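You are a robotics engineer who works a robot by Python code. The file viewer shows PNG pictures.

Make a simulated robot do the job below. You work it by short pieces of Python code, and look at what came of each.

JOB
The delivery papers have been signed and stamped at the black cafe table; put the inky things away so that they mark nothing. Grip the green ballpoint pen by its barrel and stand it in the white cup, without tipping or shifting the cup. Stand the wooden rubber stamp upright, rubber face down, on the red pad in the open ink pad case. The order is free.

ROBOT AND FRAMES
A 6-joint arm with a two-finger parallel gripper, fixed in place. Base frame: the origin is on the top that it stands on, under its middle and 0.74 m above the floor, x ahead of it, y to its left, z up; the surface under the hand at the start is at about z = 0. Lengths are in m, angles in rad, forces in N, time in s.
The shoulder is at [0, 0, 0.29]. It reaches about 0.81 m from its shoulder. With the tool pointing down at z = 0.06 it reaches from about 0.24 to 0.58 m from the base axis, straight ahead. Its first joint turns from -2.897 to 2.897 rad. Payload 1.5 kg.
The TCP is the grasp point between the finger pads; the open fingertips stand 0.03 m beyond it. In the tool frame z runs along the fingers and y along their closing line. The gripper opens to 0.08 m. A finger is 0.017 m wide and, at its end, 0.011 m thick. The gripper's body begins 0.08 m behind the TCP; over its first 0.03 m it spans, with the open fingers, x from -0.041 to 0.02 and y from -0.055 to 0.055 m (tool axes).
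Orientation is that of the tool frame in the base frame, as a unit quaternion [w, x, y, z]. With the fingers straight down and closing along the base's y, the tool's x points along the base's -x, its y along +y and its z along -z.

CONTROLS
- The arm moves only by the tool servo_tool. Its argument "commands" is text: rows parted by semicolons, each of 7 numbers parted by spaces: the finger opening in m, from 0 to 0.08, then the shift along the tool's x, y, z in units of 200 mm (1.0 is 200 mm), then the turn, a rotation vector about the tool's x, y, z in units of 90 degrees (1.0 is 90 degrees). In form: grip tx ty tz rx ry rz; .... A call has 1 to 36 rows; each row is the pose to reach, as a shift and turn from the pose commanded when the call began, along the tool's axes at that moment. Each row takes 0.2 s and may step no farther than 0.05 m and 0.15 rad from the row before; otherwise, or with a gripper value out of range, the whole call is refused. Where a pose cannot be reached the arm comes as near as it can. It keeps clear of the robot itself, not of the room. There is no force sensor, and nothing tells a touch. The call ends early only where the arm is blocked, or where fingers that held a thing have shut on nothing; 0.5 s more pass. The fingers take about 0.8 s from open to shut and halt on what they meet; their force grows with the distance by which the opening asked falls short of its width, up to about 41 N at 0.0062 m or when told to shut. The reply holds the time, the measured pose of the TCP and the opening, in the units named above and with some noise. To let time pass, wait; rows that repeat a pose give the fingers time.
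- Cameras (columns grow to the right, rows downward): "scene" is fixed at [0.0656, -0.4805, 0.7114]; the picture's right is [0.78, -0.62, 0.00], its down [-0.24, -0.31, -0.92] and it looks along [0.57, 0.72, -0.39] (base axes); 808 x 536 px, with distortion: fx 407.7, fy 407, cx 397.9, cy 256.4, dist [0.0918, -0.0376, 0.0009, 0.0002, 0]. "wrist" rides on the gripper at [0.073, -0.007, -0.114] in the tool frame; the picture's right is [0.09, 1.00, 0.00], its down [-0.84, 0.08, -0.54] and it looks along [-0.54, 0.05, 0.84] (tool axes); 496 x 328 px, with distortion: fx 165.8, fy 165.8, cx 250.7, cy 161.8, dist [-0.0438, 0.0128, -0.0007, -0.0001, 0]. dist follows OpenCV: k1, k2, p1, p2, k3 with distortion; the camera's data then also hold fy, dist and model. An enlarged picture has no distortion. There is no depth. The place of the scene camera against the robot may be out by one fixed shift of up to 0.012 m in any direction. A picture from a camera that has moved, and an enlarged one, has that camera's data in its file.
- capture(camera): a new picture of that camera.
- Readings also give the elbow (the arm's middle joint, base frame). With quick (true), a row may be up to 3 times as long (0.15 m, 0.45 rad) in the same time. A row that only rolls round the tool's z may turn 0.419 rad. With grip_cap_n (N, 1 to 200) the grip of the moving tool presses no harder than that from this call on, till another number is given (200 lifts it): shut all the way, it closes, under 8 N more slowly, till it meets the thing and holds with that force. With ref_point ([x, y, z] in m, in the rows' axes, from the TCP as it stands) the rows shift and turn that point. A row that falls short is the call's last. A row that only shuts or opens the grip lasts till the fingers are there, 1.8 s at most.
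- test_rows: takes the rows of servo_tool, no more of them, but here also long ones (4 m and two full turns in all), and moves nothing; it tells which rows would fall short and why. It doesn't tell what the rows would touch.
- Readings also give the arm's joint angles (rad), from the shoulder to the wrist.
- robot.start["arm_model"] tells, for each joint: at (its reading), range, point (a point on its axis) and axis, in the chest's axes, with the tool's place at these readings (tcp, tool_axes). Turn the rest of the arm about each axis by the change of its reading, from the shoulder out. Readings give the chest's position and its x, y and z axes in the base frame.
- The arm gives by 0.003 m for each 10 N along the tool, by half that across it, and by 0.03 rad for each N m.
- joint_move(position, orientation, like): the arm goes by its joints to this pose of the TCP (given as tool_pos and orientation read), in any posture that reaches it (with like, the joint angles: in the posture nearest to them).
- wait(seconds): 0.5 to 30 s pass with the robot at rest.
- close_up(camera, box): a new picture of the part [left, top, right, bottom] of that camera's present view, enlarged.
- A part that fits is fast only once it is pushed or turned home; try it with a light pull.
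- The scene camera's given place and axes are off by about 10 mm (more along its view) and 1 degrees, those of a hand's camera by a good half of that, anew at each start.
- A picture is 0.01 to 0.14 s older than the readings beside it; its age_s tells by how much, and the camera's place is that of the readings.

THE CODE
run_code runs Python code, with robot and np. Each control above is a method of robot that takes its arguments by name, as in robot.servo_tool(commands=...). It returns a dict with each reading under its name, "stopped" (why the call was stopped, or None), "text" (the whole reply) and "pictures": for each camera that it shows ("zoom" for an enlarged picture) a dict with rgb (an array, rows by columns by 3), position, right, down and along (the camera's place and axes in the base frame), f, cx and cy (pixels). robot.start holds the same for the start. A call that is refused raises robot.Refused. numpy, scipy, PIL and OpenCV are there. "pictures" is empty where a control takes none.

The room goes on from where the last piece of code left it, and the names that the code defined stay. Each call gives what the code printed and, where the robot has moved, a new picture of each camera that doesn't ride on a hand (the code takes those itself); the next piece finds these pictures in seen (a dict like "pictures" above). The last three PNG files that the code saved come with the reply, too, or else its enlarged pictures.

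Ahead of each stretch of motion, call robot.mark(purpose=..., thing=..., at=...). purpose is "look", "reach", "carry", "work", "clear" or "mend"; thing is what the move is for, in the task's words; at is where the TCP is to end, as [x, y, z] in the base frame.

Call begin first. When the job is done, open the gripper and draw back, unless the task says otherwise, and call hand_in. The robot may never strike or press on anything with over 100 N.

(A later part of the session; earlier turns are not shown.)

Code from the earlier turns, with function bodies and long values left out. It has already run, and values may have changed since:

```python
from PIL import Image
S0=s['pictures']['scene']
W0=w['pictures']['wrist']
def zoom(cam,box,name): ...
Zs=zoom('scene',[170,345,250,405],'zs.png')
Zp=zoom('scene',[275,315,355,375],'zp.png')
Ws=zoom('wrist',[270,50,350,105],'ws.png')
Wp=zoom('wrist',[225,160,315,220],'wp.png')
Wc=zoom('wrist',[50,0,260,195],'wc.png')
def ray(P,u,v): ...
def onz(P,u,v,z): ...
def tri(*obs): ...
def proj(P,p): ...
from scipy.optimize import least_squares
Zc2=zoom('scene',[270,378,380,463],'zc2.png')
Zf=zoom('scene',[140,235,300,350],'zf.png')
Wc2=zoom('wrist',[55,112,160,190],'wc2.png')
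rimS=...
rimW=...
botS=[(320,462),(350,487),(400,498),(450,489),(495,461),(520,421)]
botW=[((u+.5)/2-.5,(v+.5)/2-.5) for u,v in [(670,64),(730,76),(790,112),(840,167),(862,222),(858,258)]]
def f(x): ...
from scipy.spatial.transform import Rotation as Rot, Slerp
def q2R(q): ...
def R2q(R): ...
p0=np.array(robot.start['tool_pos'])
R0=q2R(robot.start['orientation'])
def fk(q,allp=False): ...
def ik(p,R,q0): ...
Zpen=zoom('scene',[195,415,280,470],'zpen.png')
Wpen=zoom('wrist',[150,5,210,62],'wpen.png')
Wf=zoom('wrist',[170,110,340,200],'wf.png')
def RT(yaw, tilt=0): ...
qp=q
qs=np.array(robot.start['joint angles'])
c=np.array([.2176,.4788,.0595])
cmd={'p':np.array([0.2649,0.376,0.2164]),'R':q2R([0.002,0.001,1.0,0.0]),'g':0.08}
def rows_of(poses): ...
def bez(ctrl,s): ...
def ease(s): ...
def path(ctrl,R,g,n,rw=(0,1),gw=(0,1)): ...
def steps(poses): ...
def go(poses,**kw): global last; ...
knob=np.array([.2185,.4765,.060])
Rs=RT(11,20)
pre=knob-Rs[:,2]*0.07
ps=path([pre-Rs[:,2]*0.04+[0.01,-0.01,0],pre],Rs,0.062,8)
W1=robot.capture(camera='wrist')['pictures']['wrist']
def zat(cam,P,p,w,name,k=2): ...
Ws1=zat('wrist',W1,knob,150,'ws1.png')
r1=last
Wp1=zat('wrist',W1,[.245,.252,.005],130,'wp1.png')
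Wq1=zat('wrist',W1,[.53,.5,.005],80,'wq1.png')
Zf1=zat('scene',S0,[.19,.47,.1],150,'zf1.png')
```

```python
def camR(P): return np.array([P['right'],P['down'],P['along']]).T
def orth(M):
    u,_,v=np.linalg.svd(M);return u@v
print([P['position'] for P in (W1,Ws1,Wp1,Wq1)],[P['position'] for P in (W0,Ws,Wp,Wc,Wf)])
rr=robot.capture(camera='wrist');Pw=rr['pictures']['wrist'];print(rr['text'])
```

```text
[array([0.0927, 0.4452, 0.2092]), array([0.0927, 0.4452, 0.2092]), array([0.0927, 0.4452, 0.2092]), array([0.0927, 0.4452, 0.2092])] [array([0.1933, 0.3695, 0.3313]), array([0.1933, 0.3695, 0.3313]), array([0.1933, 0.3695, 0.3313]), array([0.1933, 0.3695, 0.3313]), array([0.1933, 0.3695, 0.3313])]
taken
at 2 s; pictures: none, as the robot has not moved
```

```python
stops={0:(p0,R0),1:(np.array(r1['tool_pos']),q2R(r1['orientation']))}
for k,P in((0,W0),(1,W1)):
    p,R=stops[k];print(R.T@(P['position']-p));print(R.T@camR(P))
mt=np.mean([stops[k][1].T@(P['position']-stops[k][0]) for k,P in((0,W0),(1,W1))],0)
mR=orth(np.mean([stops[k][1].T@camR(P) for k,P in((0,W0),(1,W1))],0))
# observations: name -> list of (stop or 's', picture, u, v, sigma_px)
OBS={
'tip':[('s',Zpen,714,87,2),(0,Wc,305.5,180,.7),(1,Wp1,618,555,2.5)],
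'button':[('s',Zpen,82,440,3),(0,Wpen,195,25,1.5)],
'ring':[('s',Zpen,360,284,3),(0,Wpen,245,290,1.5),(1,Wp1,276,32,4)],
'pNL':[('s',Zp,226,387,3),(0,Wp,214,58,1.5)],
'pNR':[('s',Zp,558,377,3),(0,Wp,73,187,1.5)],
'pFR':[('s',Zp,572,260,3),(0,Wp,169,246,1.5)],
'pFL':[('s',Zp,259,268,3),(0,Wp,310,130,1.5),(1,Wq1,411,207,4)],
'lidL':[('s',Zp,286,145,3),(0,Wp,420,195,1.5),(1,Wq1,680,319,3)],
'lidR':[('s',Zp,610,139,3),(0,Wp,266,302,1.5),(1,Wq1,349,425,3)],
'corner':[('s',Zp,520,56,4),(0,Wp,402,309,2),(1,Wq1,648,446,4)],
'knob':[('s',Zs,355,180,4),(0,Ws,307,196,3),(1,Ws1,484,338,4)],
'labLT':[('s',Zs,276,328,2),(1,Ws1,609,91,2),(0,Ws,323,85,2)],
'labLB':[('s',Zs,281,352,2),(1,Ws1,608,66,2)],
'labRT':[('s',Zs,408,378,2),(1,Ws1,352,131,2),(0,Ws,156,157,2)],
'labRB':[('s',Zs,413,404,2),(1,Ws1,355,106,2)],
}
ZPRI={'corner':(0,.001),'tip':(.0052,.001),'button':(.0055,.001),'ring':(.0053,.0007)}
# finger features: (cam, stop, picture,u,v,sigma, x, side, yabs)
FING=[('w',0,Wf,118,97,1.5,.0085,-1,.04),('w',0,Wf,376,121,1.5,.0085,1,.04),('w',0,Wf,120,143,3,-.0085,-1,.04),('w',0,Wf,365,165,2,-.0085,1,.04),
('w',1,Ws1,295,371,3,.0085,-1,.031),('w',1,Ws1,752,410,3,.0085,1,.031),('w',1,Ws1,729,507,4,-.0085,1,.031),
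('s',0,Zf,476,499,3,0,-1,.049),('s',0,Zf,394,418,3,.0085,1,.04),('s',1,Zf1,468,293,3,0,-1,.040)]
def cams(x,k):
    if k=='s': return S0['position']+x[0:3],Rot.from_rotvec(x[3:6]).as_matrix()@orth(camR(S0))
    p,R=stops[k];j=14+6*list(stops).index(k)
    p=p+x[j:j+3];R=Rot.from_rotvec(x[j+3:j+6]).as_matrix()@R
    return p+R@(mt+mR@x[6:9]),R@mR@Rot.from_rotvec(x[9:12]).as_matrix()
def pr(c,P,pt):
    v=c[1].T@(pt-c[0]);return np.array([P['f']*v[0]/v[2]+P['cx'],P['f']*v[1]/v[2]+P['cy']])
def BA():
    global X,PT
    names=list(OBS);n0=14+6*len(stops)
    x0=np.r_[np.zeros(n0),np.concatenate([tri(*[o[1:4] for o in OBS[n]])[0] for n in names])]
    def res(x,show=False):
        r=list(x[0:3]/.008)+list(x[3:6]/.012)+list(x[6:9]/[.004,.004,.007])+list(x[9:12]/.008)+[x[12]/.0015,x[13]/.0005]
        for i in range(len(stops)): r+=list(x[14+6*i:17+6*i]/.0007)+list(x[17+6*i:20+6*i]/.002)
        C={k:cams(x,k) for k in ['s']+list(stops)}
        for i,n in enumerate(names):
            pt=x[n0+3*i:n0+3*i+3];e=[]
            for k,P,u,v,s in OBS[n]: e+=list((pr(C[k],P,pt)-[u,v])/s)
            if n in ZPRI: e.append((pt[2]-ZPRI[n][0])/ZPRI[n][1])
            if show: print(n,pt,np.round(e,1))
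            r+=e
        for c,k,P,u,v,s,fx,sd,ya in FING:
            p,R=stops[k];j=14+6*list(stops).index(k);p=p+x[j:j+3];R=Rot.from_rotvec(x[j+3:j+6]).as_matrix()@R
            e=(pr(C['s' if c=='s' else k],P,p+R@[fx,sd*(ya+x[13]),.03+x[12]])-[u,v])/s
            if show: print('finger',c,k,np.round(e,1))
            r+=list(e)
        return np.array(r)
    o=least_squares(res,x0,x_scale=.001,loss='soft_l1');X=o.x;res(X,True)
    PT={n:X[n0+3*i:n0+3*i+3] for i,n in enumerate(names)};print(X[:14])
def fix(P,k):
    c=cams(X,k);Q=dict(P);Q['position']=c[0];Q['right'],Q['down'],Q['along']=c[1].T;return Q
BA()
p,R=stops[1];print('knob in tool',R.T@(PT['knob']-p))
```

```text
[ 0.0711 -0.0066 -0.1152]
[[ 0.0936 -0.8373 -0.5386]
 [ 0.9956  0.0779  0.0519]
 [-0.0014 -0.5412  0.8409]]
[ 0.0718 -0.0067 -0.115 ]
[[ 0.0908 -0.8365 -0.5404]
 [ 0.9959  0.0763  0.0491]
 [ 0.0001 -0.5426  0.8401]]
tip [0.2899 0.2531 0.0054] [ 0.2  0.   0.1 -0.6  0.   0.1  0.2]
button [0.1476 0.2429 0.0052] [-0.7 -0.1 -0.2  0.3 -0.3]
ring [0.2069 0.2472 0.0053] [ 0.  -0.1  0.1  0.4 -0.1 -0.5  0.1]
pNL [0.4236 0.4174 0.0129] [-0.6  1.4  0.1  1.1]
pNR [0.5053 0.3591 0.0144] [-0.1  0.2  0.   0.1]
pFR [0.5403 0.4096 0.0154] [ 0.3 -1.5 -0.1 -1. ]
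pFL [0.4591 0.4668 0.0144] [-0.3 -0.  -0.1  0.4  0.1 -0.4]
lidL [0.5002 0.5312 0.0097] [-0.1  0.3  0.2  0.3 -0.1 -0.1]
lidR [0.5888 0.4686 0.0088] [-0.1 -0.   0.1  0.2 -0.1 -0.2]
corner [ 0.5982  0.5473 -0.0001] [-0.1 -0.5 -1.8 -0.4  0.7  0.4 -0.1]
knob [0.2204 0.4713 0.0616] [-0.5  0.3 -0.4  0.1  0.3  0.3]
labLT [0.1963 0.4865 0.0137] [ 0.6 -0.  -0.3 -0.2  1.  -0.2]
labLB [0.1959 0.4866 0.0056] [ 0.1 -0.1  0.  -0.1]
labRT [0.2185 0.4421 0.0142] [ 0.   0.2  0.3  0.5 -0.4 -0.5]
labRB [0.2183 0.4415 0.0058] [-0.1  0.1  0.   0.1]
finger w 0 [0.  0.3]
finger w 0 [ 0.5 -1.1]
finger w 0 [0.1 0.8]
finger w 0 [-0.5 -0.1]
finger w 1 [ 0.2 -0.4]
finger w 1 [-0.  -0.5]
finger w 1 [-0.6  1.2]
finger s 0 [ 0.2 -0.6]
finger s 0 [0.7 0.2]
finger s 1 [ 0.2 -0.2]
[ 0.0045  0.0116 -0.0033 -0.0054 -0.0009 -0.0011 -0.0035 -0.0024  0.0047 -0.0059 -0.0015  0.0004 -0.0014  0.001 ]
knob in tool [-0.0002 -0.005   0.0683]
at 2 s; pictures: none, as the robot has not moved
```

```python
knob=PT['knob'].copy()
gp=knob-Rs[:,2]*0.006+[-0.0004,0,0]
ps=path([gp-Rs[:,2]*0.03,gp],Rs,0.058,5);print(steps(ps))
ps.append((gp,Rs,0.0))
robot.mark(purpose='reach',thing='wooden rubber stamp',at=list(gp))
r2=go(ps,grip_cap_n=22)
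W2=robot.capture(camera='wrist')['pictures']['wrist']
Ws2=zat('wrist',W2,knob-[0,0,.02],190,'ws2.png')
Zf2=zat('scene',S0,[.21,.47,.05],100,'zf2.png')
```

```text
(np.float64(0.017379375512288065), 1.0061724404080806e-16)
clock: 5.3
tool_pos: [0.2204, 0.4727, 0.0674]
orientation: [0.173, -0.096, 0.98, 0.015]
gripper_width: 0.03
joint angles: [-1.264, 0.918, 0.0, 1.408, -0.696, 0.82, 1.21]
elbow: [0.0761, 0.2415, 0.4505]
joints allow a turn about the tool's z of: [1.745, -4.189]
chest position: [-0.0007, -0.0001, 0.2895]
chest axes: [[1.0, 0.0, 0.0], [0.0, 1.0, 0.0], [0.0, 0.0, 1.0]]
stopped None err [0.0024 0.0018 0.0001] [-0.0037 -0.0008  0.0026]
at 5 s; pictures: scene, ws2.png, zf2.png
```

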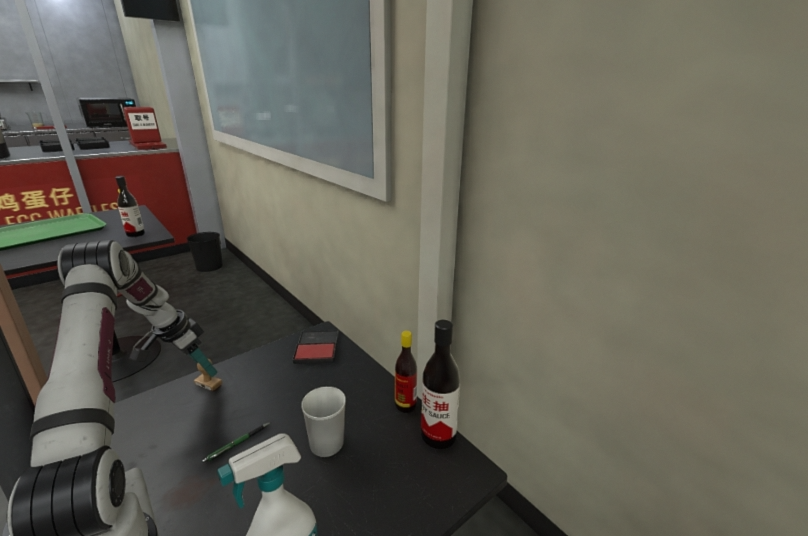

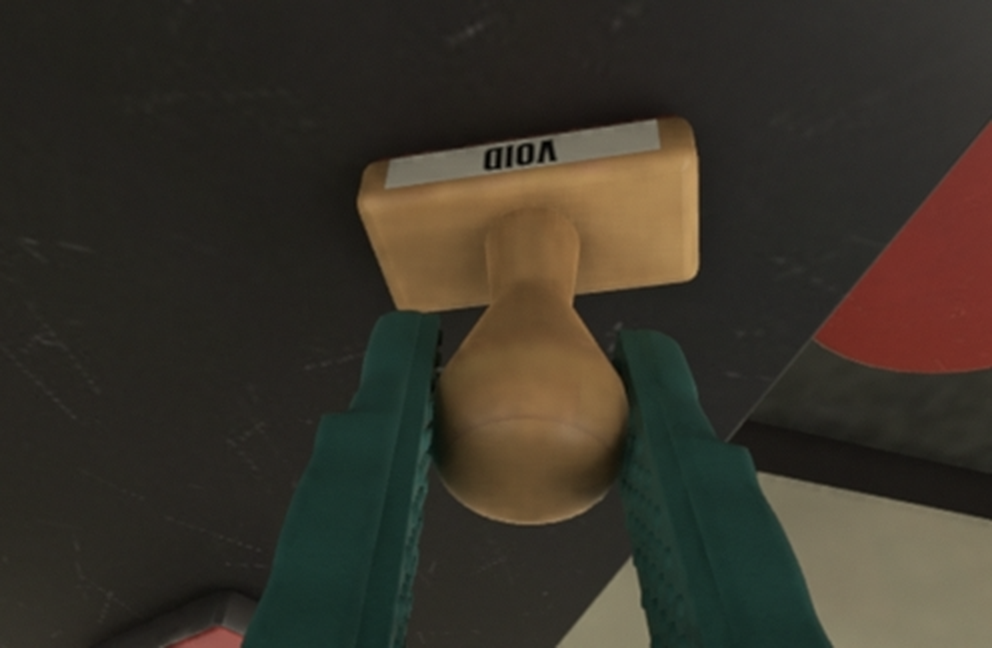

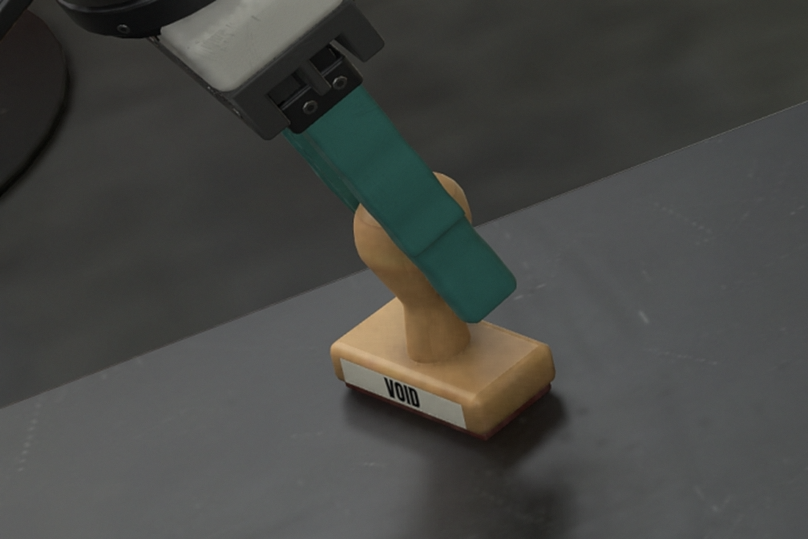

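```python
stops[2]=(np.array(r2['tool_pos']),q2R(r2['orientation']))
padc=np.mean([PT[k] for k in('pNL','pNR','pFR','pFL')],0);print(padc)
Rp=RT(39.2,20)
place=np.array([padc[0],padc[1],padc[2]+knob[2]])-Rp[:,2]*0.006
ab=place+[0,0,.022]
ps=path([gp+[0,0,.08],gp+[0.02,-.005,.09],ab+[-.03,0,.06],ab+[0,0,.05],ab],Rp,0.0,14,rw=(.1,.9));print(steps(ps))
t=robot.test_rows(commands=rows_of(ps))['text'];print(t)
assert 'every row' in t
robot.mark(purpose='carry',thing='wooden rubber stamp',at=list(place))
r3=go(ps)
W3=robot.capture(camera='wrist')['pictures']['wrist']
Ws3=zat('wrist',W3,ab-[0,0,.045],190,'ws3.png')
Zf3=zat('scene',S0,padc+[0,0,.035],100,'zf3.png')
```

```text
[0.4821 0.4132 0.0143]
(np.float64(0.04614614270607173), 0.05845406611550454)
every row is in reach
clock: 8.5
tool_pos: [0.4818, 0.4117, 0.1021]
orientation: [0.162, -0.331, 0.928, 0.06]
gripper_width: 0.0302
joint angles: [-0.709, 1.143, 0.0, 0.796, -0.272, 0.998, -0.237]
elbow: [0.2178, 0.1861, 0.3874]
joints allow a turn about the tool's z of: [3.142, -2.793]
chest position: [-0.0007, -0.0001, 0.2895]
chest axes: [[1.0, 0.0, 0.0], [0.0, 1.0, 0.0], [0.0, 0.0, 1.0]]
stopped None err [ 0.0013 -0.0002 -0.0014] [0.002  0.0041 0.0018]
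at 9 s; pictures: scene, ws3.png, zf3.png
```

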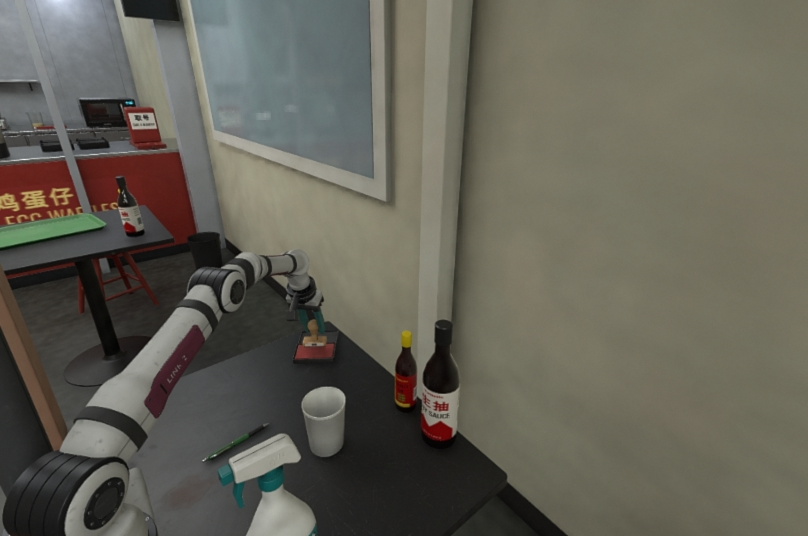

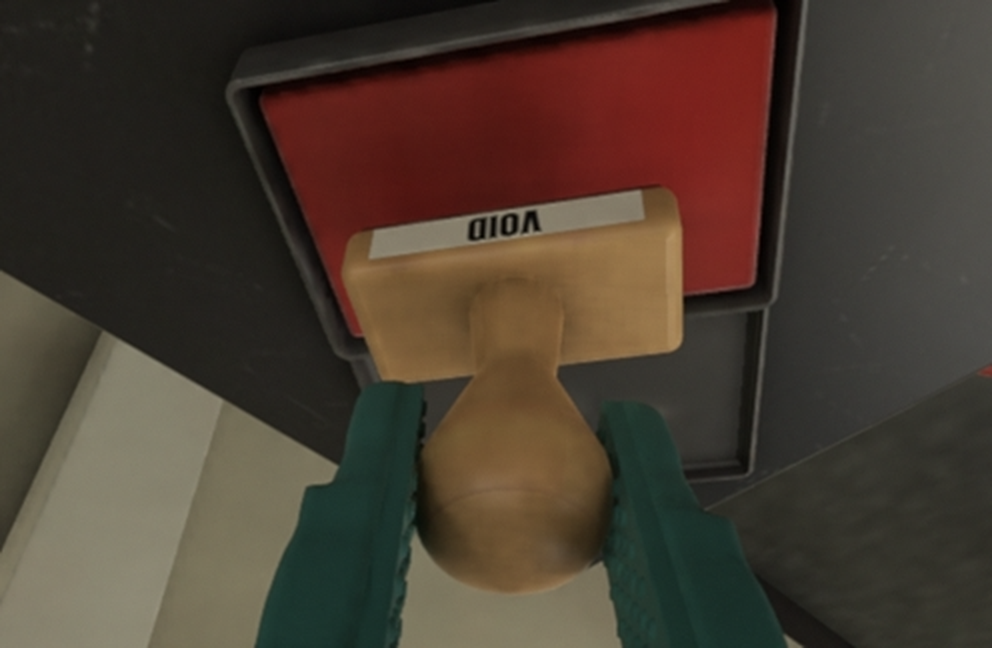

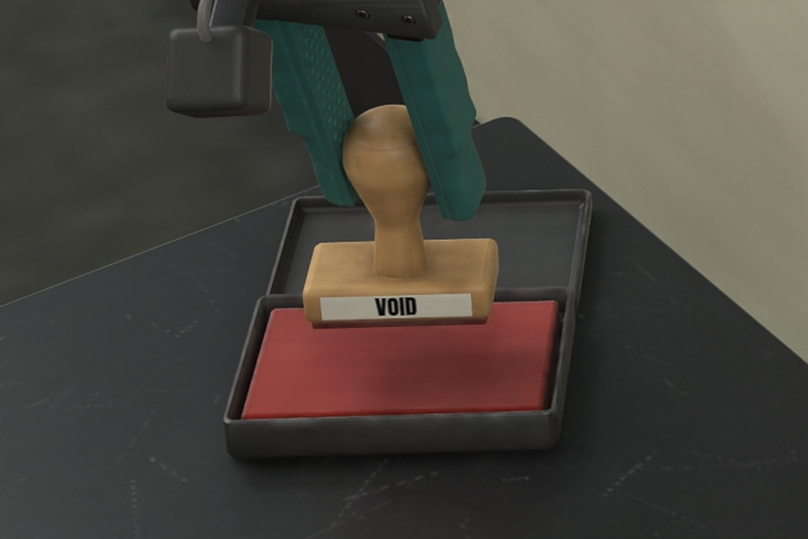

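```python
stops[3]=(np.array(r3['tool_pos']),q2R(r3['orientation']))
OBS['pNR'].append((3,Ws3,262,101,4));OBS['pNL'].append((3,Ws3,773,10,4));OBS['pFL'].append((3,Ws3,754,286,3));OBS['pFR'].append((3,Ws3,352,335,3))
OBS['lidL'].append((3,Ws3,752,475,3))
OBS['l2LT']=[('s',Zf2,340,358,2),(2,Ws2,660,149,2)]
OBS['l2RT']=[('s',Zf2,462,405,2),(2,Ws2,385,189,2)]
OBS['l2RB']=[('s',Zf2,467,430,2),(2,Ws2,388,159,2)]
OBS['l3LT']=[('s',Zf3,320,296,2),(3,Ws3,644,220,2)]
OBS['l3LB']=[('s',Zf3,322,320,2),(3,Ws3,641,190,2)]
OBS['l3RT']=[('s',Zf3,471,294,2),(3,Ws3,369,260,2)]
OBS['l3RB']=[('s',Zf3,472,317,2),(3,Ws3,372,230,2)]
OBS['knob3']=[('s',Zf3,387,155,5),(3,Ws3,514,492,6)]
BA()
```

```text
tip [0.2899 0.2543 0.0054] [ 0.2  0.   0.1 -0.5  0.   0.1  0.2]
button [0.1482 0.244  0.0054] [-0.7 -0.  -0.1  0.3 -0.1]
ring [0.2072 0.2484 0.0054] [ 0.  -0.1  0.2  0.5 -0.1 -0.7  0.2]
pNL [0.4234 0.4182 0.0125] [-0.1  1.5  0.2  1.5  0.3 -0.2]
pNR [0.5039 0.3602 0.0142] [-0.5  0.2  0.4 -0.1 -1.1  0.2]
pFR [0.5388 0.4099 0.0146] [ 0.3 -0.5 -0.6 -1.9  0.2  0.8]
pFL [0.4582 0.4672 0.0145] [-0.3  0.  -0.2  0.5  0.1 -0.4  0.   0. ]
lidL [0.4984 0.5312 0.0102] [-0.7  0.4  0.3  0.1 -0.1  0.  -0.6  0. ]
lidR [0.5873 0.4691 0.0088] [-0.1  0.   0.   0.3 -0.1 -0.2]
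corner [ 0.5967  0.5474 -0.0001] [-0.1 -0.5 -1.8 -0.4  0.8  0.3 -0.1]
knob [0.2205 0.4714 0.0618] [-0.5  0.3 -0.4  0.1  0.3  0.4]
labLT [0.1964 0.4865 0.0143] [ 0.6  0.  -0.3 -0.1  1.  -0.2]
labLB [0.196  0.4866 0.0062] [ 0.  -0.1  0.  -0.1]
labRT [0.2186 0.4423 0.0146] [-0.   0.3  0.2  0.5 -0.4 -0.5]
labRB [0.2183 0.4418 0.0062] [-0.1  0.2  0.   0.1]
l2LT [0.1963 0.488  0.0144] [ 0.1 -0.2 -0.  -0.1]
l2RT [0.2188 0.4435 0.0144] [ 0.1 -0.2 -0.  -0.1]
l2RB [0.2186 0.443  0.0056] [ 0.1 -0.2 -0.  -0.2]
l3LT [0.453  0.4131 0.052 ] [-0.1  0.  -0.   0. ]
l3LB [0.4531 0.4137 0.042 ] [-0.1  0.  -0.   0. ]
l3RT [0.4942 0.3856 0.05  ] [ 0. -0.  0. -0.]
l3RB [0.4939 0.385  0.0416] [ 0.4 -0.4  0.2 -0.2]
knob3 [0.4803 0.41   0.098 ] [ 0.1 -0.2  0.  -0.1]
finger w 0 [-0.   0.3]
finger w 0 [ 0.6 -1.1]
finger w 0 [0.  0.9]
finger w 0 [-0.5  0. ]
finger w 1 [ 0.3 -0.3]
finger w 1 [-0.  -0.5]
finger w 1 [-0.6  1.3]
finger s 0 [ 0.2 -0.5]
finger s 0 [0.7 0.4]
finger s 1 [ 0.2 -0.1]
[ 0.0069  0.0146 -0.0069 -0.004   0.0003 -0.0003 -0.0037 -0.0027  0.0057 -0.0054 -0.0001  0.0006 -0.001   0.0008]
at 9 s; pictures: none, as the robot has not moved
```

```python
place=cmd['p']+[-.0005,.002,-.022]
ps=path([place],Rp,0.0,4)
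robot.mark(purpose='carry',thing='wooden rubber stamp',at=list(place))
r4=go(ps)
W4=robot.capture(camera='wrist')['pictures']['wrist']
Ws4=zat('wrist',W4,place-[0,0,.045],190,'ws4.png')
Zf4=zat('scene',S0,padc+[0,0,.035],100,'zf4.png')
```

```text
clock: 9.6
tool_pos: [0.4802, 0.4147, 0.0817]
orientation: [0.163, -0.33, 0.928, 0.06]
gripper_width: 0.0302
joint angles: [-0.714, 1.18, 0.0, 0.798, -0.264, 0.953, -0.215]
elbow: [0.2182, 0.191, 0.3782]
joints allow a turn about the tool's z of: [3.142, -2.793]
chest position: [-0.0007, -0.0001, 0.2895]
chest axes: [[1.0, 0.0, 0.0], [0.0, 1.0, 0.0], [0.0, 0.0, 1.0]]
stopped None err [0.0002 0.0008 0.0002] [ 0.0029  0.0024 -0.0002]
at 10 s; pictures: scene, ws4.png, zf4.png
```

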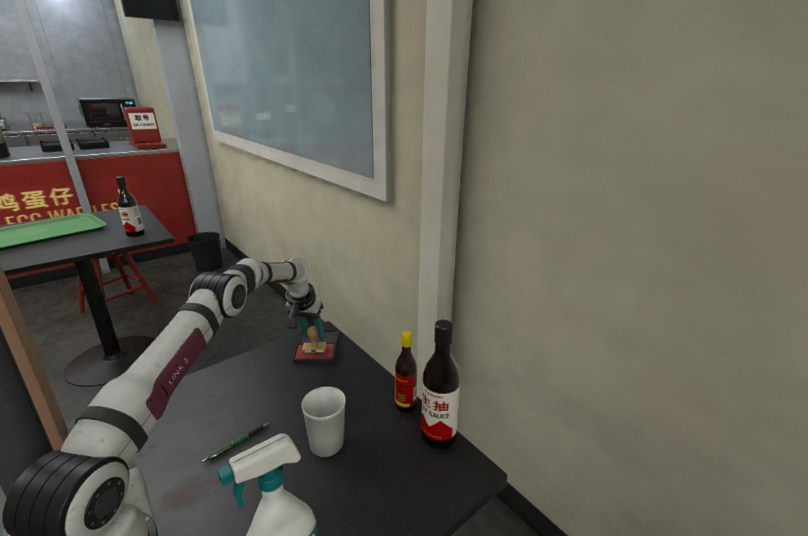

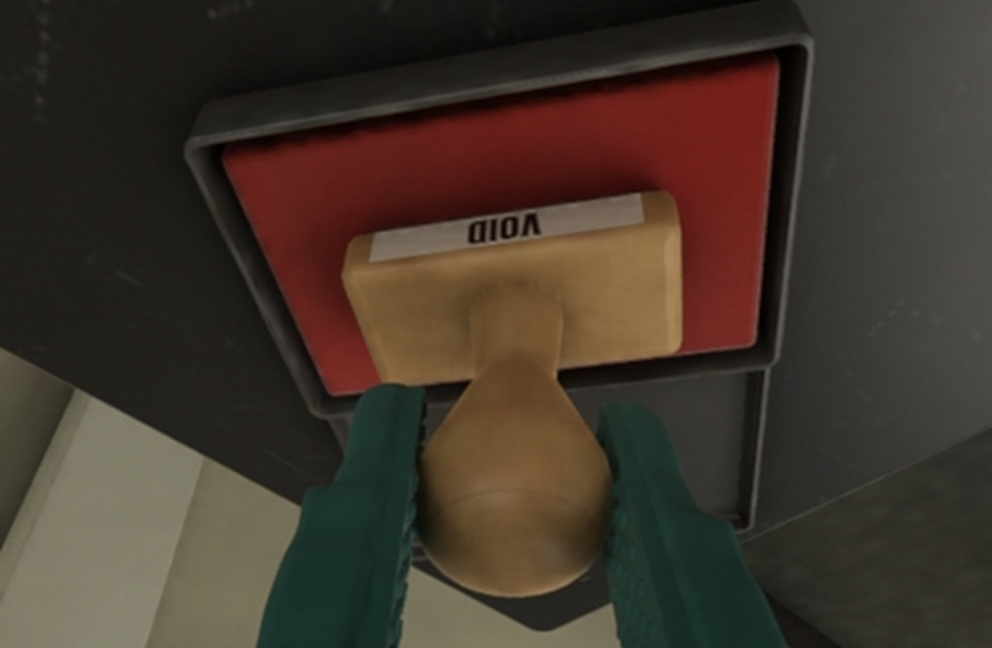

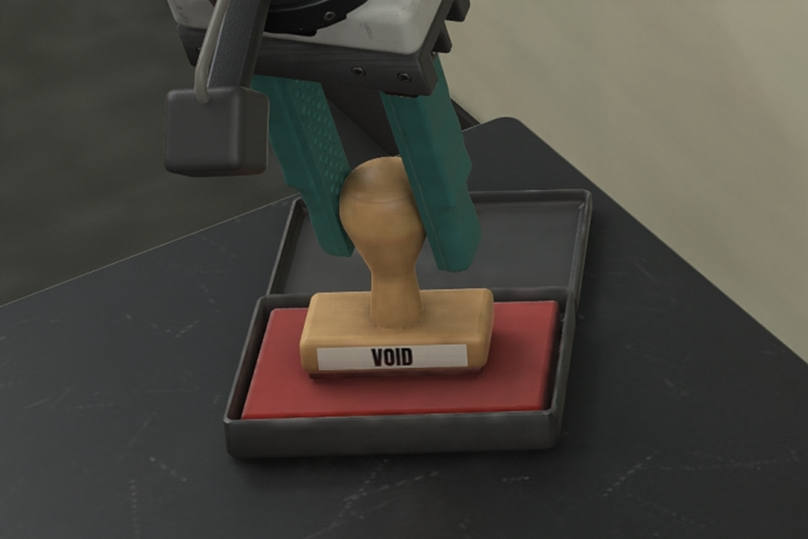

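```python
pd=PT['tip']-PT['button'];pd[2]=0;pd/=np.linalg.norm(pd);pyaw=np.degrees(np.arctan2(pd[1],pd[0]));print(pyaw)
A=33
Rg=RT(pyaw,A);F=PT['ring']+pd*0.010;F[2]=0.0052
gpen=F-Rg[:,2]*0.03;prepen=gpen+[-0.008,0,.035]
def sim(poses,q,every=2):
    for i,(p,R,g) in enumerate(poses):
        q2,e=ik(p,R,q)
        if i%every==0 or i==len(poses)-1: print(i,p,q2,round(e,4),round(np.abs(q2-q).max(),2))
        q=q2
    return q
save=dict(cmd)
up=place-Rp[:,2]*0.06
cmd.update(p=up,g=.056)
ps=path([up-Rp[:,2]*0.05,prepen+[0.03,0.03,.11],prepen],Rg,0.03,13);print(steps(ps))
q=sim(ps,np.array(r4['joint angles']))
q=sim([(gpen,Rg,0)],q)
for yaw in(50,90):
    cmd.update(p=gpen,R=Rg,g=0)
    e=np.array([.359,.128,.235])
    ps=path([gpen+[0,0,.12],gpen+[.03,0,.23],e+[-.02,.02,.02],e],RT(yaw,-35),0,20,rw=(.12,.95));print(yaw,steps(ps));sim(ps,q)
cmd.update(save)
```

```text
4.150646776296934
(np.float64(0.045891024052592475), 0.06713392737091517)
0 [0.4621 0.3995 0.1424] [-0.7212  0.9647  0.      1.0108 -0.283   0.944  -0.1709] 0.0 0.22
2 [0.4435 0.389  0.1557] [-0.7464  0.8462  0.      1.2014 -0.3258  0.8338  0.0126] 0.0 0.12
4 [0.3919 0.3617 0.1645] [-0.8081  0.6403  0.      1.5696 -0.4558  0.6369  0.39  ] 0.0 0.22
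6 [0.3147 0.3209 0.1565] [-0.9261  0.4416  0.      1.9827 -0.8361  0.4779  1.0717] 0.0 0.38
8 [0.2441 0.2818 0.1285] [-1.0894  0.3705  0.      2.2908 -1.3842  0.4808  1.9027] 0.0 0.4
10 [0.2048 0.2574 0.0916] [-1.2237  0.4533  0.      2.431  -1.7446  0.5672  2.4815] 0.0 0.25
12 [0.1929 0.2479 0.0654] [-1.2803  0.5584  0.      2.4561 -1.8985  0.6292  2.7487] 0.0 0.1
0 [0.2009 0.2479 0.0304] [-1.2499  0.705   0.      2.4195 -2.1094  0.6609  2.9423] 0.0 0.21
50 (np.float64(0.02472731184811125), 0.11336707101471688)
0 [0.201  0.2479 0.0396] [-1.2496  0.667   0.      2.4284 -2.0632  0.6492  2.8943] 0.0 0.05
2 [0.2023 0.2477 0.0696] [-1.232   0.5361  0.      2.4438 -1.8696  0.5942  2.6694] 0.0 0.15
4 [0.2075 0.2459 0.1115] [-1.1506  0.3489  0.      2.4107 -1.3601  0.5056  2.02  ] 0.0 0.39
6 [0.2201 0.2397 0.1579] [-1.0221  0.2046  0.      2.2975 -0.7419  0.6226  1.1018] 0.0 0.45
8 [0.2422 0.2257 0.1993] [-0.8648  0.1714  0.      2.109  -0.4867  0.9329  0.4148] 0.0 0.31
10 [0.2723 0.2035 0.2281] [-0.7134  0.2466  0.      1.879  -0.4829  1.2869 -0.0744] 0.0 0.23
12 [0.3046 0.1772 0.2421] [-0.5968  0.3848  0.      1.6441 -0.595   1.6144 -0.4602] 0.0 0.18
14 [0.3317 0.1536 0.2444] [-0.5244  0.5354  0.      1.4366 -0.7538  1.889  -0.774 ] 0.0 0.15
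16 [0.3491 0.1376 0.2408] [-0.4897  0.6598  0.      1.2823 -0.9092  2.0968 -1.0152] 0.0 0.11
18 [0.3573 0.1297 0.2365] [-0.4785  0.7382  0.      1.1925 -1.0206  2.2268 -1.1696] 0.0 0.07
19 [0.359 0.128 0.235] [-0.4738  0.7426  0.      1.1899 -1.0201  2.2222 -1.1706] 0.0 0.0
90 (np.float64(0.02472731184811125), 0.14832190257116512)
0 [0.201  0.2479 0.0396] [-1.2496  0.667   0.      2.4284 -2.0632  0.6492  2.8943] 0.0 0.05
2 [0.2023 0.2477 0.0696] [-1.2341  0.5373  0.      2.4443 -1.8727  0.5982  2.6607] 0.0 0.16
4 [0.2075 0.2459 0.1115] [-1.1639  0.3538  0.      2.4146 -1.3991  0.5241  1.9902] 0.0 0.39
6 [0.2201 0.2397 0.1579] [-1.0543  0.2086  0.      2.3091 -0.8414  0.6355  1.0592] 0.0 0.46
8 [0.2422 0.2257 0.1993] [-0.9229  0.1654  0.      2.136  -0.6106  0.9173  0.3146] 0.0 0.34
10 [0.2723 0.2035 0.2281] [-0.7991  0.218   0.      1.9374 -0.6175  1.2222 -0.2436] 0.0 0.26
12 [0.3046 0.1772 0.2421] [-0.7063  0.3194  0.      1.7584 -0.7264  1.4706 -0.6809] 0.0 0.2
14 [0.3317 0.1536 0.2444] [-0.6516  0.4236  0.      1.6291 -0.8587  1.6363 -1.0081] 0.0 0.15
16 [0.3491 0.1376 0.2408] [-0.6293  0.5026  0.      1.5564 -0.9677  1.7281 -1.2245] 0.0 0.09
18 [0.3573 0.1297 0.2365] [-0.6262  0.5489  0.      1.5263 -1.0349  1.7702 -1.3425] 0.0 0.05
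19 [0.359 0.128 0.235] [-0.6207  0.5522  0.      1.5265 -1.034   1.763  -1.3418] 0.0 0.01
at 10 s; pictures: none, as the robot has not moved
```

```python
robot.mark(purpose='clear',thing='wooden rubber stamp',at=list(up))
ps=[(place,Rp,0.056)]+[(p,R,0.056) for p,R,g in path([up],Rp,0.056,3)];print(steps(ps))
go(ps)
ps=path([up-Rp[:,2]*0.05,prepen+[0.03,0.03,.11],prepen],Rg,0.032,13,gw=(.25,.8));print(steps(ps))
t=robot.test_rows(commands=rows_of(ps+[(gpen,Rg,.032)]))['text'];print(t)
assert 'every row' in t
robot.mark(purpose='reach',thing='green ballpoint pen',at=list(gpen))
r5=go(ps)
W5=robot.capture(camera='wrist')['pictures']['wrist']
Image.fromarray(W5['rgb']).resize((1488,984),Image.LANCZOS).save('w5.png')
Ws5=zat('wrist',W5,F+[-.012,0,0],200,'ws5.png')
Zf5=zat('scene',S0,F+[0,0,.025],110,'zf5.png')
```

```text
(np.float64(0.026999999999999996), 8.579473443126254e-17)
clock: 11.3
tool_pos: [0.465, 0.403, 0.1374]
orientation: [0.162, -0.33, 0.928, 0.059]
gripper_width: 0.0559
joint angles: [-0.717, 0.997, 0.0, 0.967, -0.269, 0.969, -0.216]
elbow: [0.2022, 0.1737, 0.4272]
joints allow a turn about the tool's z of: [3.142, -2.793]
chest position: [-0.0007, -0.0001, 0.2895]
chest axes: [[1.0, 0.0, 0.0], [0.0, 1.0, 0.0], [0.0, 0.0, 1.0]]
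stopped None err [ 0.0009  0.002  -0.0005] [ 0.0004  0.0036 -0.0004]
(np.float64(0.045891024052592475), 0.0671339273709152)
every row is in reach
clock: 14.4
tool_pos: [0.1935, 0.2467, 0.0657]
orientation: [0.284, -0.035, 0.958, 0.012]
gripper_width: 0.0327
joint angles: [-1.281, 0.564, 0.0, 2.461, -1.922, 0.632, 2.773]
elbow: [0.0524, 0.1806, 0.5263]
joints allow a turn about the tool's z of: [0.175, -5.76]
chest position: [-0.0007, -0.0001, 0.2895]
chest axes: [[1.0, 0.0, 0.0], [0.0, 1.0, 0.0], [0.0, 0.0, 1.0]]
stopped None err [ 0.0006 -0.0012  0.0003] [ 0.0031 -0.0003  0.0015]
at 14 s; pictures: scene, w5.png, ws5.png, zf5.png
```

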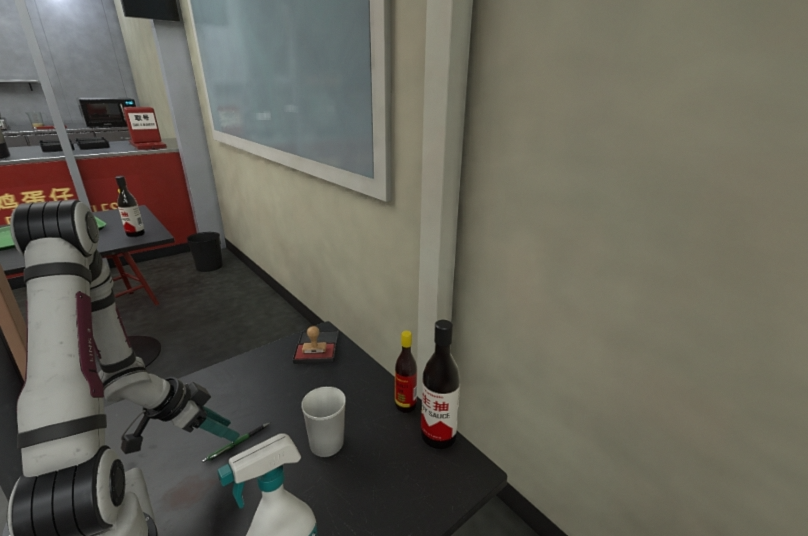

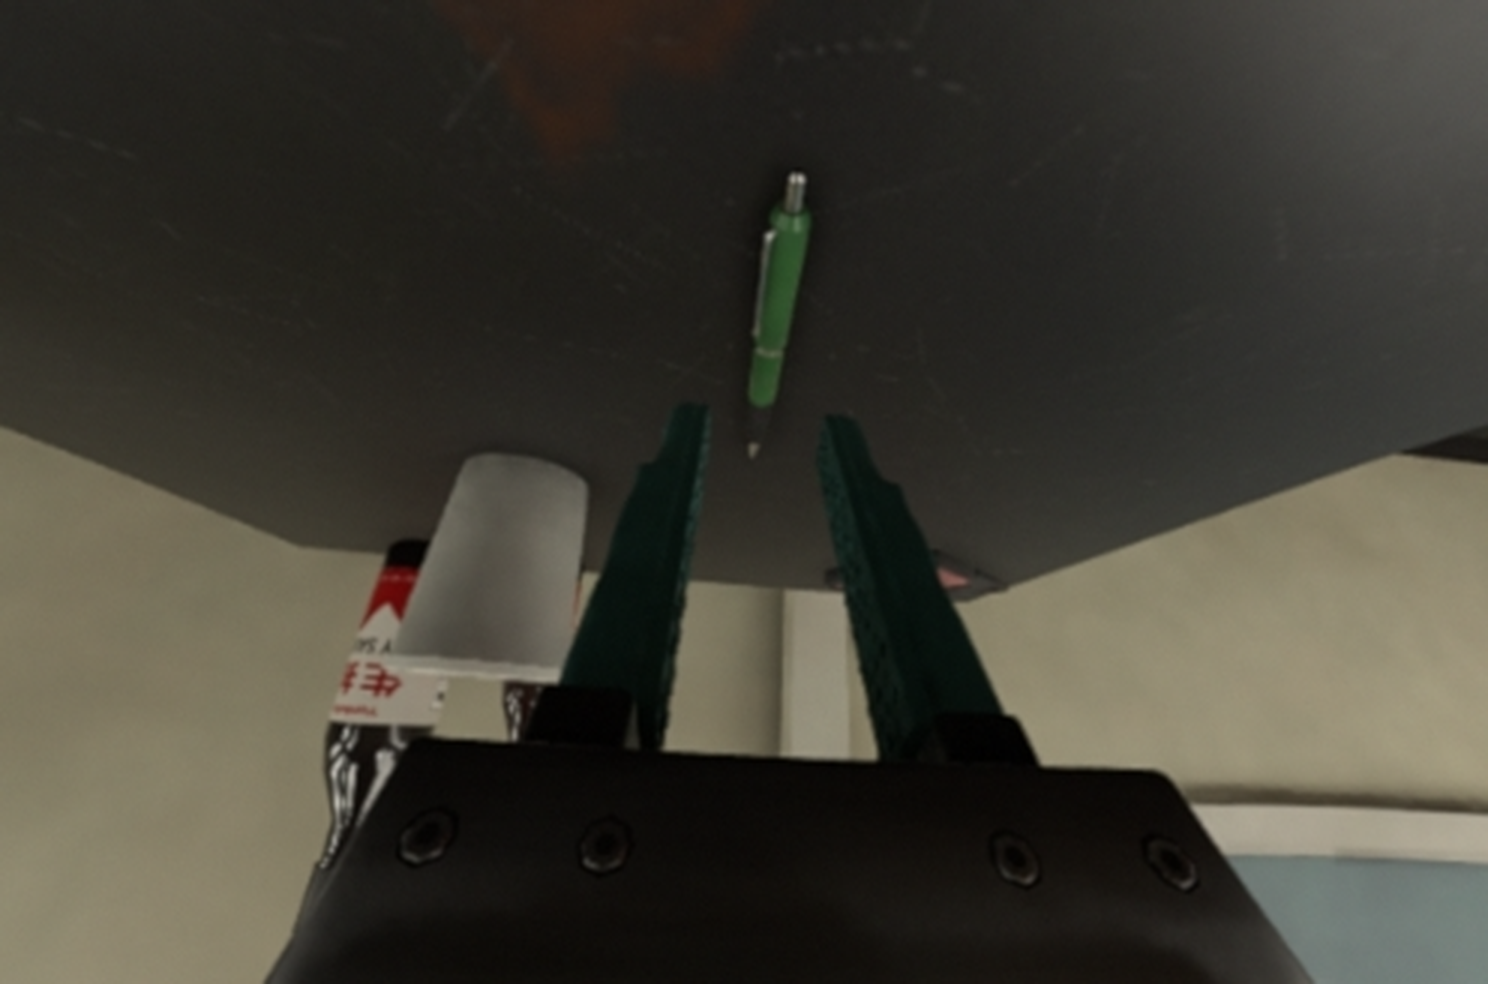

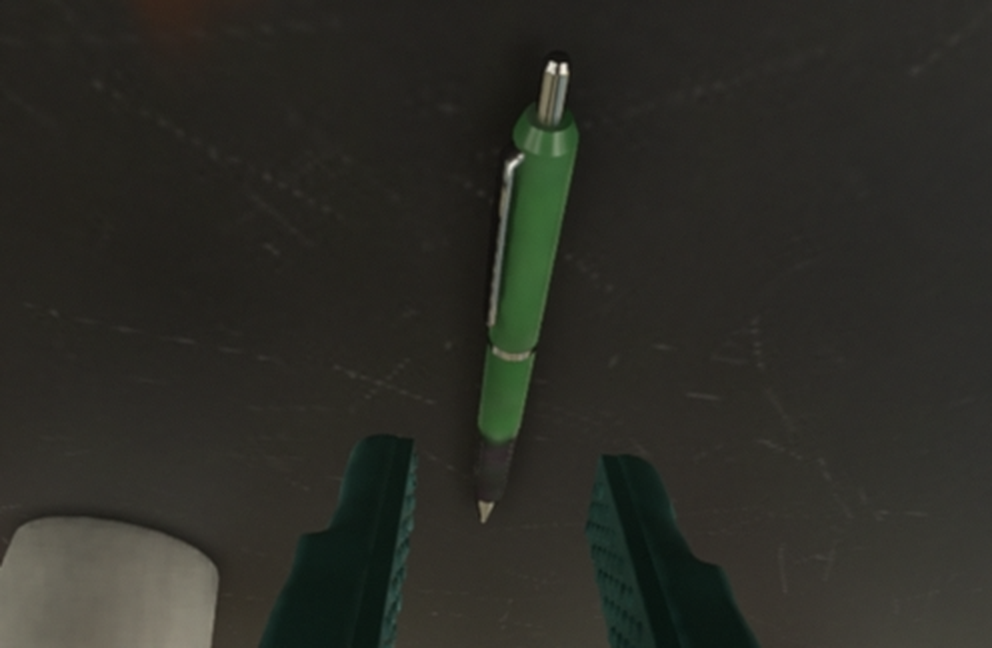

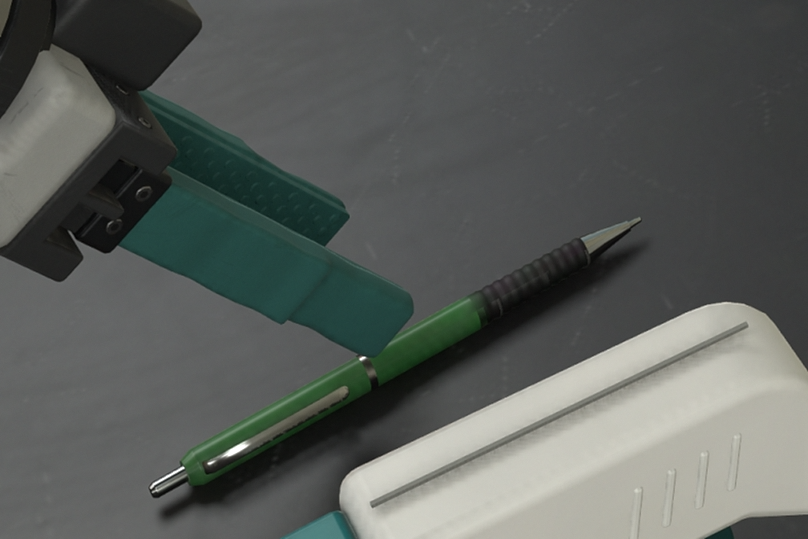

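```python
stops[5]=(np.array(r5['tool_pos']),q2R(r5['orientation']))
OBS['tip'].append((5,Ws5,483,523,2));OBS['button'].append((5,Ws5,558,60,3));OBS['ring'].append((5,Ws5,512,345,2.5))
FING+=[('w',5,Ws5,414,439,2.5,.0085,-1,.0162),('w',5,Ws5,603,455,2.5,.0085,1,.0162),('w',5,Ws5,586,528,3,-.0085,1,.0162),('s',5,Zf5,350,217,3,-.0085,1,.0162)]
BA()
Q=fix(Ws5,5)
print('clip end',onz(Q,491,327,.008),'green end',onz(Q,497,433,.0054),'width',np.linalg.norm(onz(Q,484,385,.0054)-onz(Q,529,389,.0054)))
p,R=stops[5]
for k in('tip','ring','button'):print(k,R.T@(PT[k]-p))
print('stop corr',X[14:14+6*len(stops)].reshape(-1,6))
Qa,Qb=fix(Zc2,'s'),fix(Wc2,0)
def f(x):
    return [np.linalg.norm(onz(Qa,u,v,x[2])[:2]-x[:2])-x[3] for u,v in rimS]+[np.linalg.norm(onz(Qb,u,v,x[2])[:2]-x[:2])-x[3] for u,v in rimW]
o=least_squares(f,[0.34,0.12,0.11,0.04]);print('rim',o.x,np.round(o.fun,4));cup=o.x
for P,pts in((Qa,botS),(Qb,botW)):
    o=least_squares(lambda x:[np.linalg.norm(onz(P,u,v,0)[:2]-x[:2])-x[2] for u,v in pts],[0.34,0.12,0.03]);print('bottom',o.x)
```

```text
tip [0.2903 0.2542 0.0057] [ 0.1 -0.1  0.1 -0.4  0.1  0.1 -0.3 -0.4  0.5]
button [0.1485 0.2437 0.0052] [-1.   0.5 -0.   0.2  0.   0.5 -0.3]
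ring [0.2078 0.2481 0.0057] [ 0.  -0.3  0.   0.8 -0.2 -0.3  0.2 -1.1  0.6]
pNL [0.4235 0.4181 0.0125] [-0.1  1.6  0.2  1.5  0.3 -0.2]
pNR [0.504  0.3602 0.0143] [-0.6  0.2  0.4 -0.1 -1.1  0.2]
pFR [0.5387 0.4099 0.0147] [ 0.3 -0.5 -0.7 -1.9  0.2  0.9]
pFL [0.4582 0.4671 0.0144] [-0.2  0.  -0.2  0.5  0.  -0.4  0.1  0.1]
lidL [0.4983 0.5311 0.01  ] [-0.6  0.4  0.3  0.1 -0.1  0.  -0.5  0.1]
lidR [0.5872 0.4692 0.0088] [-0.1  0.   0.1  0.3 -0.1 -0.3]
corner [ 0.5963  0.5474 -0.0001] [-0.1 -0.5 -1.8 -0.4  0.7  0.4 -0.1]
knob [0.2207 0.4712 0.0615] [-0.5  0.3 -0.4  0.1  0.3  0.3]
labLT [0.1966 0.4862 0.014 ] [ 0.5  0.  -0.3 -0.2  1.  -0.2]
labLB [0.1962 0.4863 0.0059] [ 0.  -0.1  0.  -0.1]
labRT [0.2189 0.4421 0.0144] [-0.   0.3  0.2  0.5 -0.4 -0.4]
labRB [0.2186 0.4416 0.006 ] [-0.1  0.1  0.   0.1]
l2LT [0.1965 0.488  0.0139] [ 0.1 -0.2 -0.  -0.1]
l2RT [0.2191 0.4435 0.0141] [ 0.1 -0.1 -0.  -0.1]
l2RB [0.2189 0.4429 0.0052] [ 0.1 -0.2 -0.  -0.1]
l3LT [0.453 0.413 0.052] [-0.1  0.  -0.   0. ]
l3LB [0.4531 0.4136 0.0421] [-0.1  0.  -0.   0. ]
l3RT [0.4942 0.3857 0.05  ] [-0.  0. -0.  0.]
l3RB [0.4939 0.385  0.0416] [ 0.4 -0.4  0.2 -0.2]
knob3 [0.4803 0.41   0.098 ] [ 0.1 -0.2  0.  -0.1]
finger w 0 [-0.2  0.1]
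finger w 0 [ 1. -1.]
finger w 0 [-0.1  0.8]
finger w 0 [-0.2  0. ]
finger w 1 [ 0.  -0.5]
finger w 1 [ 0.4 -0.4]
finger w 1 [-0.3  1.3]
finger s 0 [ 0.3 -0.2]
finger s 0 [0.7 0.3]
finger s 1 [0.4 0. ]
finger w 5 [ 1.  -0.1]
finger w 5 [-1.4 -0.2]
finger w 5 [-0.4  1.3]
finger s 5 [ 0.3 -0.3]
[ 0.0084  0.0156 -0.0066 -0.0051  0.0001  0.0011 -0.0037 -0.0029  0.006  -0.005  -0.0005 -0.0009 -0.0005  0.001 ]
clip end [0.2015 0.2427 0.008 ] green end [0.2423 0.2506 0.0054] width 0.010282569996056206
tip [-0.0486  0.0001  0.1032]
ring [0.0206 0.0002 0.0581]
button [0.0707 0.0001 0.0261]
stop corr [[ 0.0007  0.0001  0.0001  0.0004 -0.001   0.    ]
 [-0.      0.0002  0.0002 -0.      0.0003  0.0001]
 [-0.0005 -0.0002 -0.0003 -0.      0.0002 -0.    ]
 [ 0.0002 -0.      0.0002 -0.     -0.0003 -0.    ]
 [-0.0004 -0.0001 -0.0011 -0.0001  0.0005 -0.0002]]
rim [0.3593 0.1304 0.1113 0.0423] [-0.0001  0.0002 -0.     -0.0002 -0.0006  0.0001  0.0002  0.0003 -0.0001 -0.0004 -0.0003 -0.0002 -0.      0.0001  0.      0.0003  0.0004  0.0003
 -0.0003 -0.0003  0.0003  0.0003 -0.0002 -0.0001  0.0006 -0.0003]
bottom [0.3608 0.1334 0.0348]
bottom [0.3622 0.1269 0.0355]
at 14 s; pictures: none, as the robot has not moved
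```

```python
gpen=gpen+pd*0.0005
ps=path([gpen+[-.002,0,.012],gpen],Rg,0.028,4);print(steps(ps))
robot.mark(purpose='reach',thing='green ballpoint pen',at=list(gpen))
r6=go(ps)
W6=robot.capture(camera='wrist')['pictures']['wrist']
Ws6=zat('wrist',W6,F,90,'ws6.png')
Zf6=zat('scene',S0,F+[0,0,.01],70,'zf6.png')
```

```text
(np.float64(0.012838453083710778), 1.6125435131818136e-16)
clock: 15.7
tool_pos: [0.2044, 0.2492, 0.0304]
orientation: [0.285, -0.034, 0.958, 0.01]
gripper_width: 0.0272
joint angles: [-1.246, 0.707, 0.0, 2.412, -2.105, 0.66, 2.934]
elbow: [0.0702, 0.2033, 0.4999]
joints allow a turn about the tool's z of: [0.0, -5.934]
chest position: [-0.0007, -0.0001, 0.2895]
chest axes: [[1.0, 0.0, 0.0], [0.0, 1.0, 0.0], [0.0, 0.0, 1.0]]
stopped None err [0.003  0.0013 0.    ] [-0.0001 -0.0024 -0.0016]
at 16 s; pictures: scene, ws6.png, zf6.png
```

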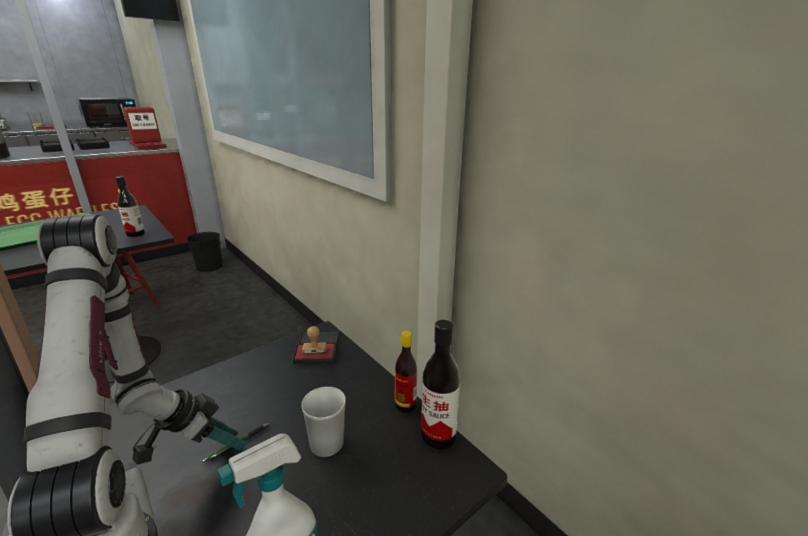

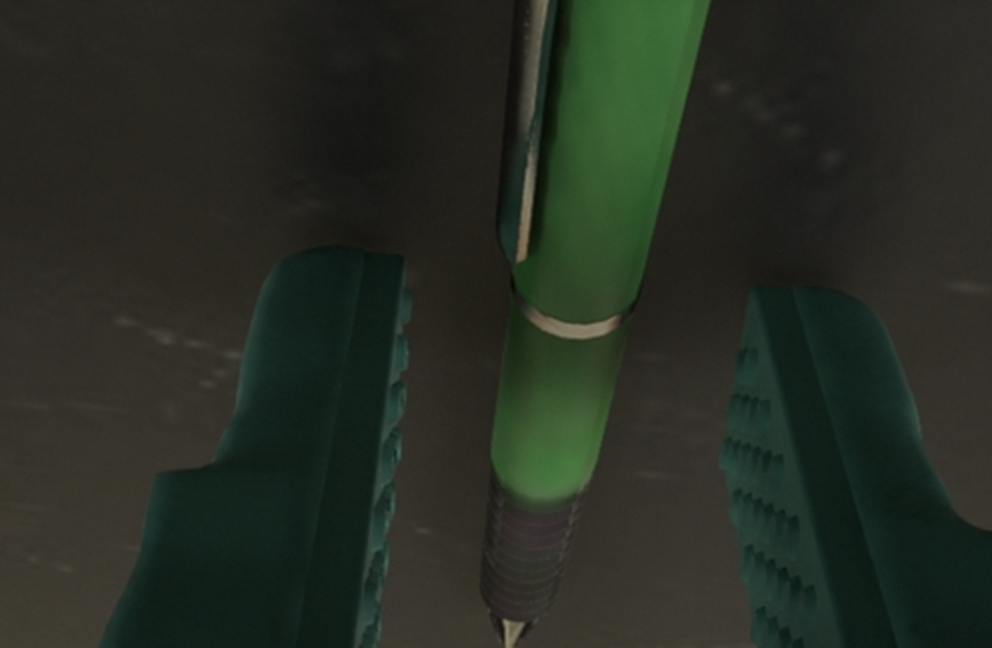

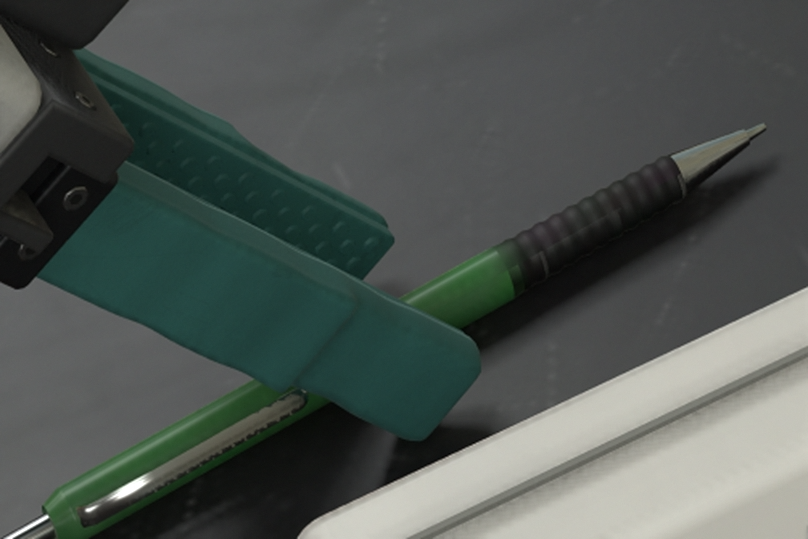

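```python
r7=go([(gpen,Rg,0.0)],grip_cap_n=20)
W7=robot.capture(camera='wrist')['pictures']['wrist']
Ws7=zat('wrist',W7,F+[-.012,0,0],190,'ws7.png')
Zf7=zat('scene',S0,F+[0,0,.01],100,'zf7.png')
```

```text
clock: 16.9
tool_pos: [0.2043, 0.2492, 0.0304]
orientation: [0.285, -0.034, 0.958, 0.01]
gripper_width: 0.009
joint angles: [-1.246, 0.707, 0.0, 2.412, -2.107, 0.66, 2.936]
elbow: [0.0702, 0.2033, 0.4999]
joints allow a turn about the tool's z of: [0.0, -5.934]
chest position: [-0.0007, -0.0001, 0.2895]
chest axes: [[1.0, 0.0, 0.0], [0.0, 1.0, 0.0], [0.0, 0.0, 1.0]]
stopped None err [0.0029 0.0013 0.    ] [-0.0001 -0.0024 -0.0016]
at 17 s; pictures: scene, ws7.png, zf7.png
```

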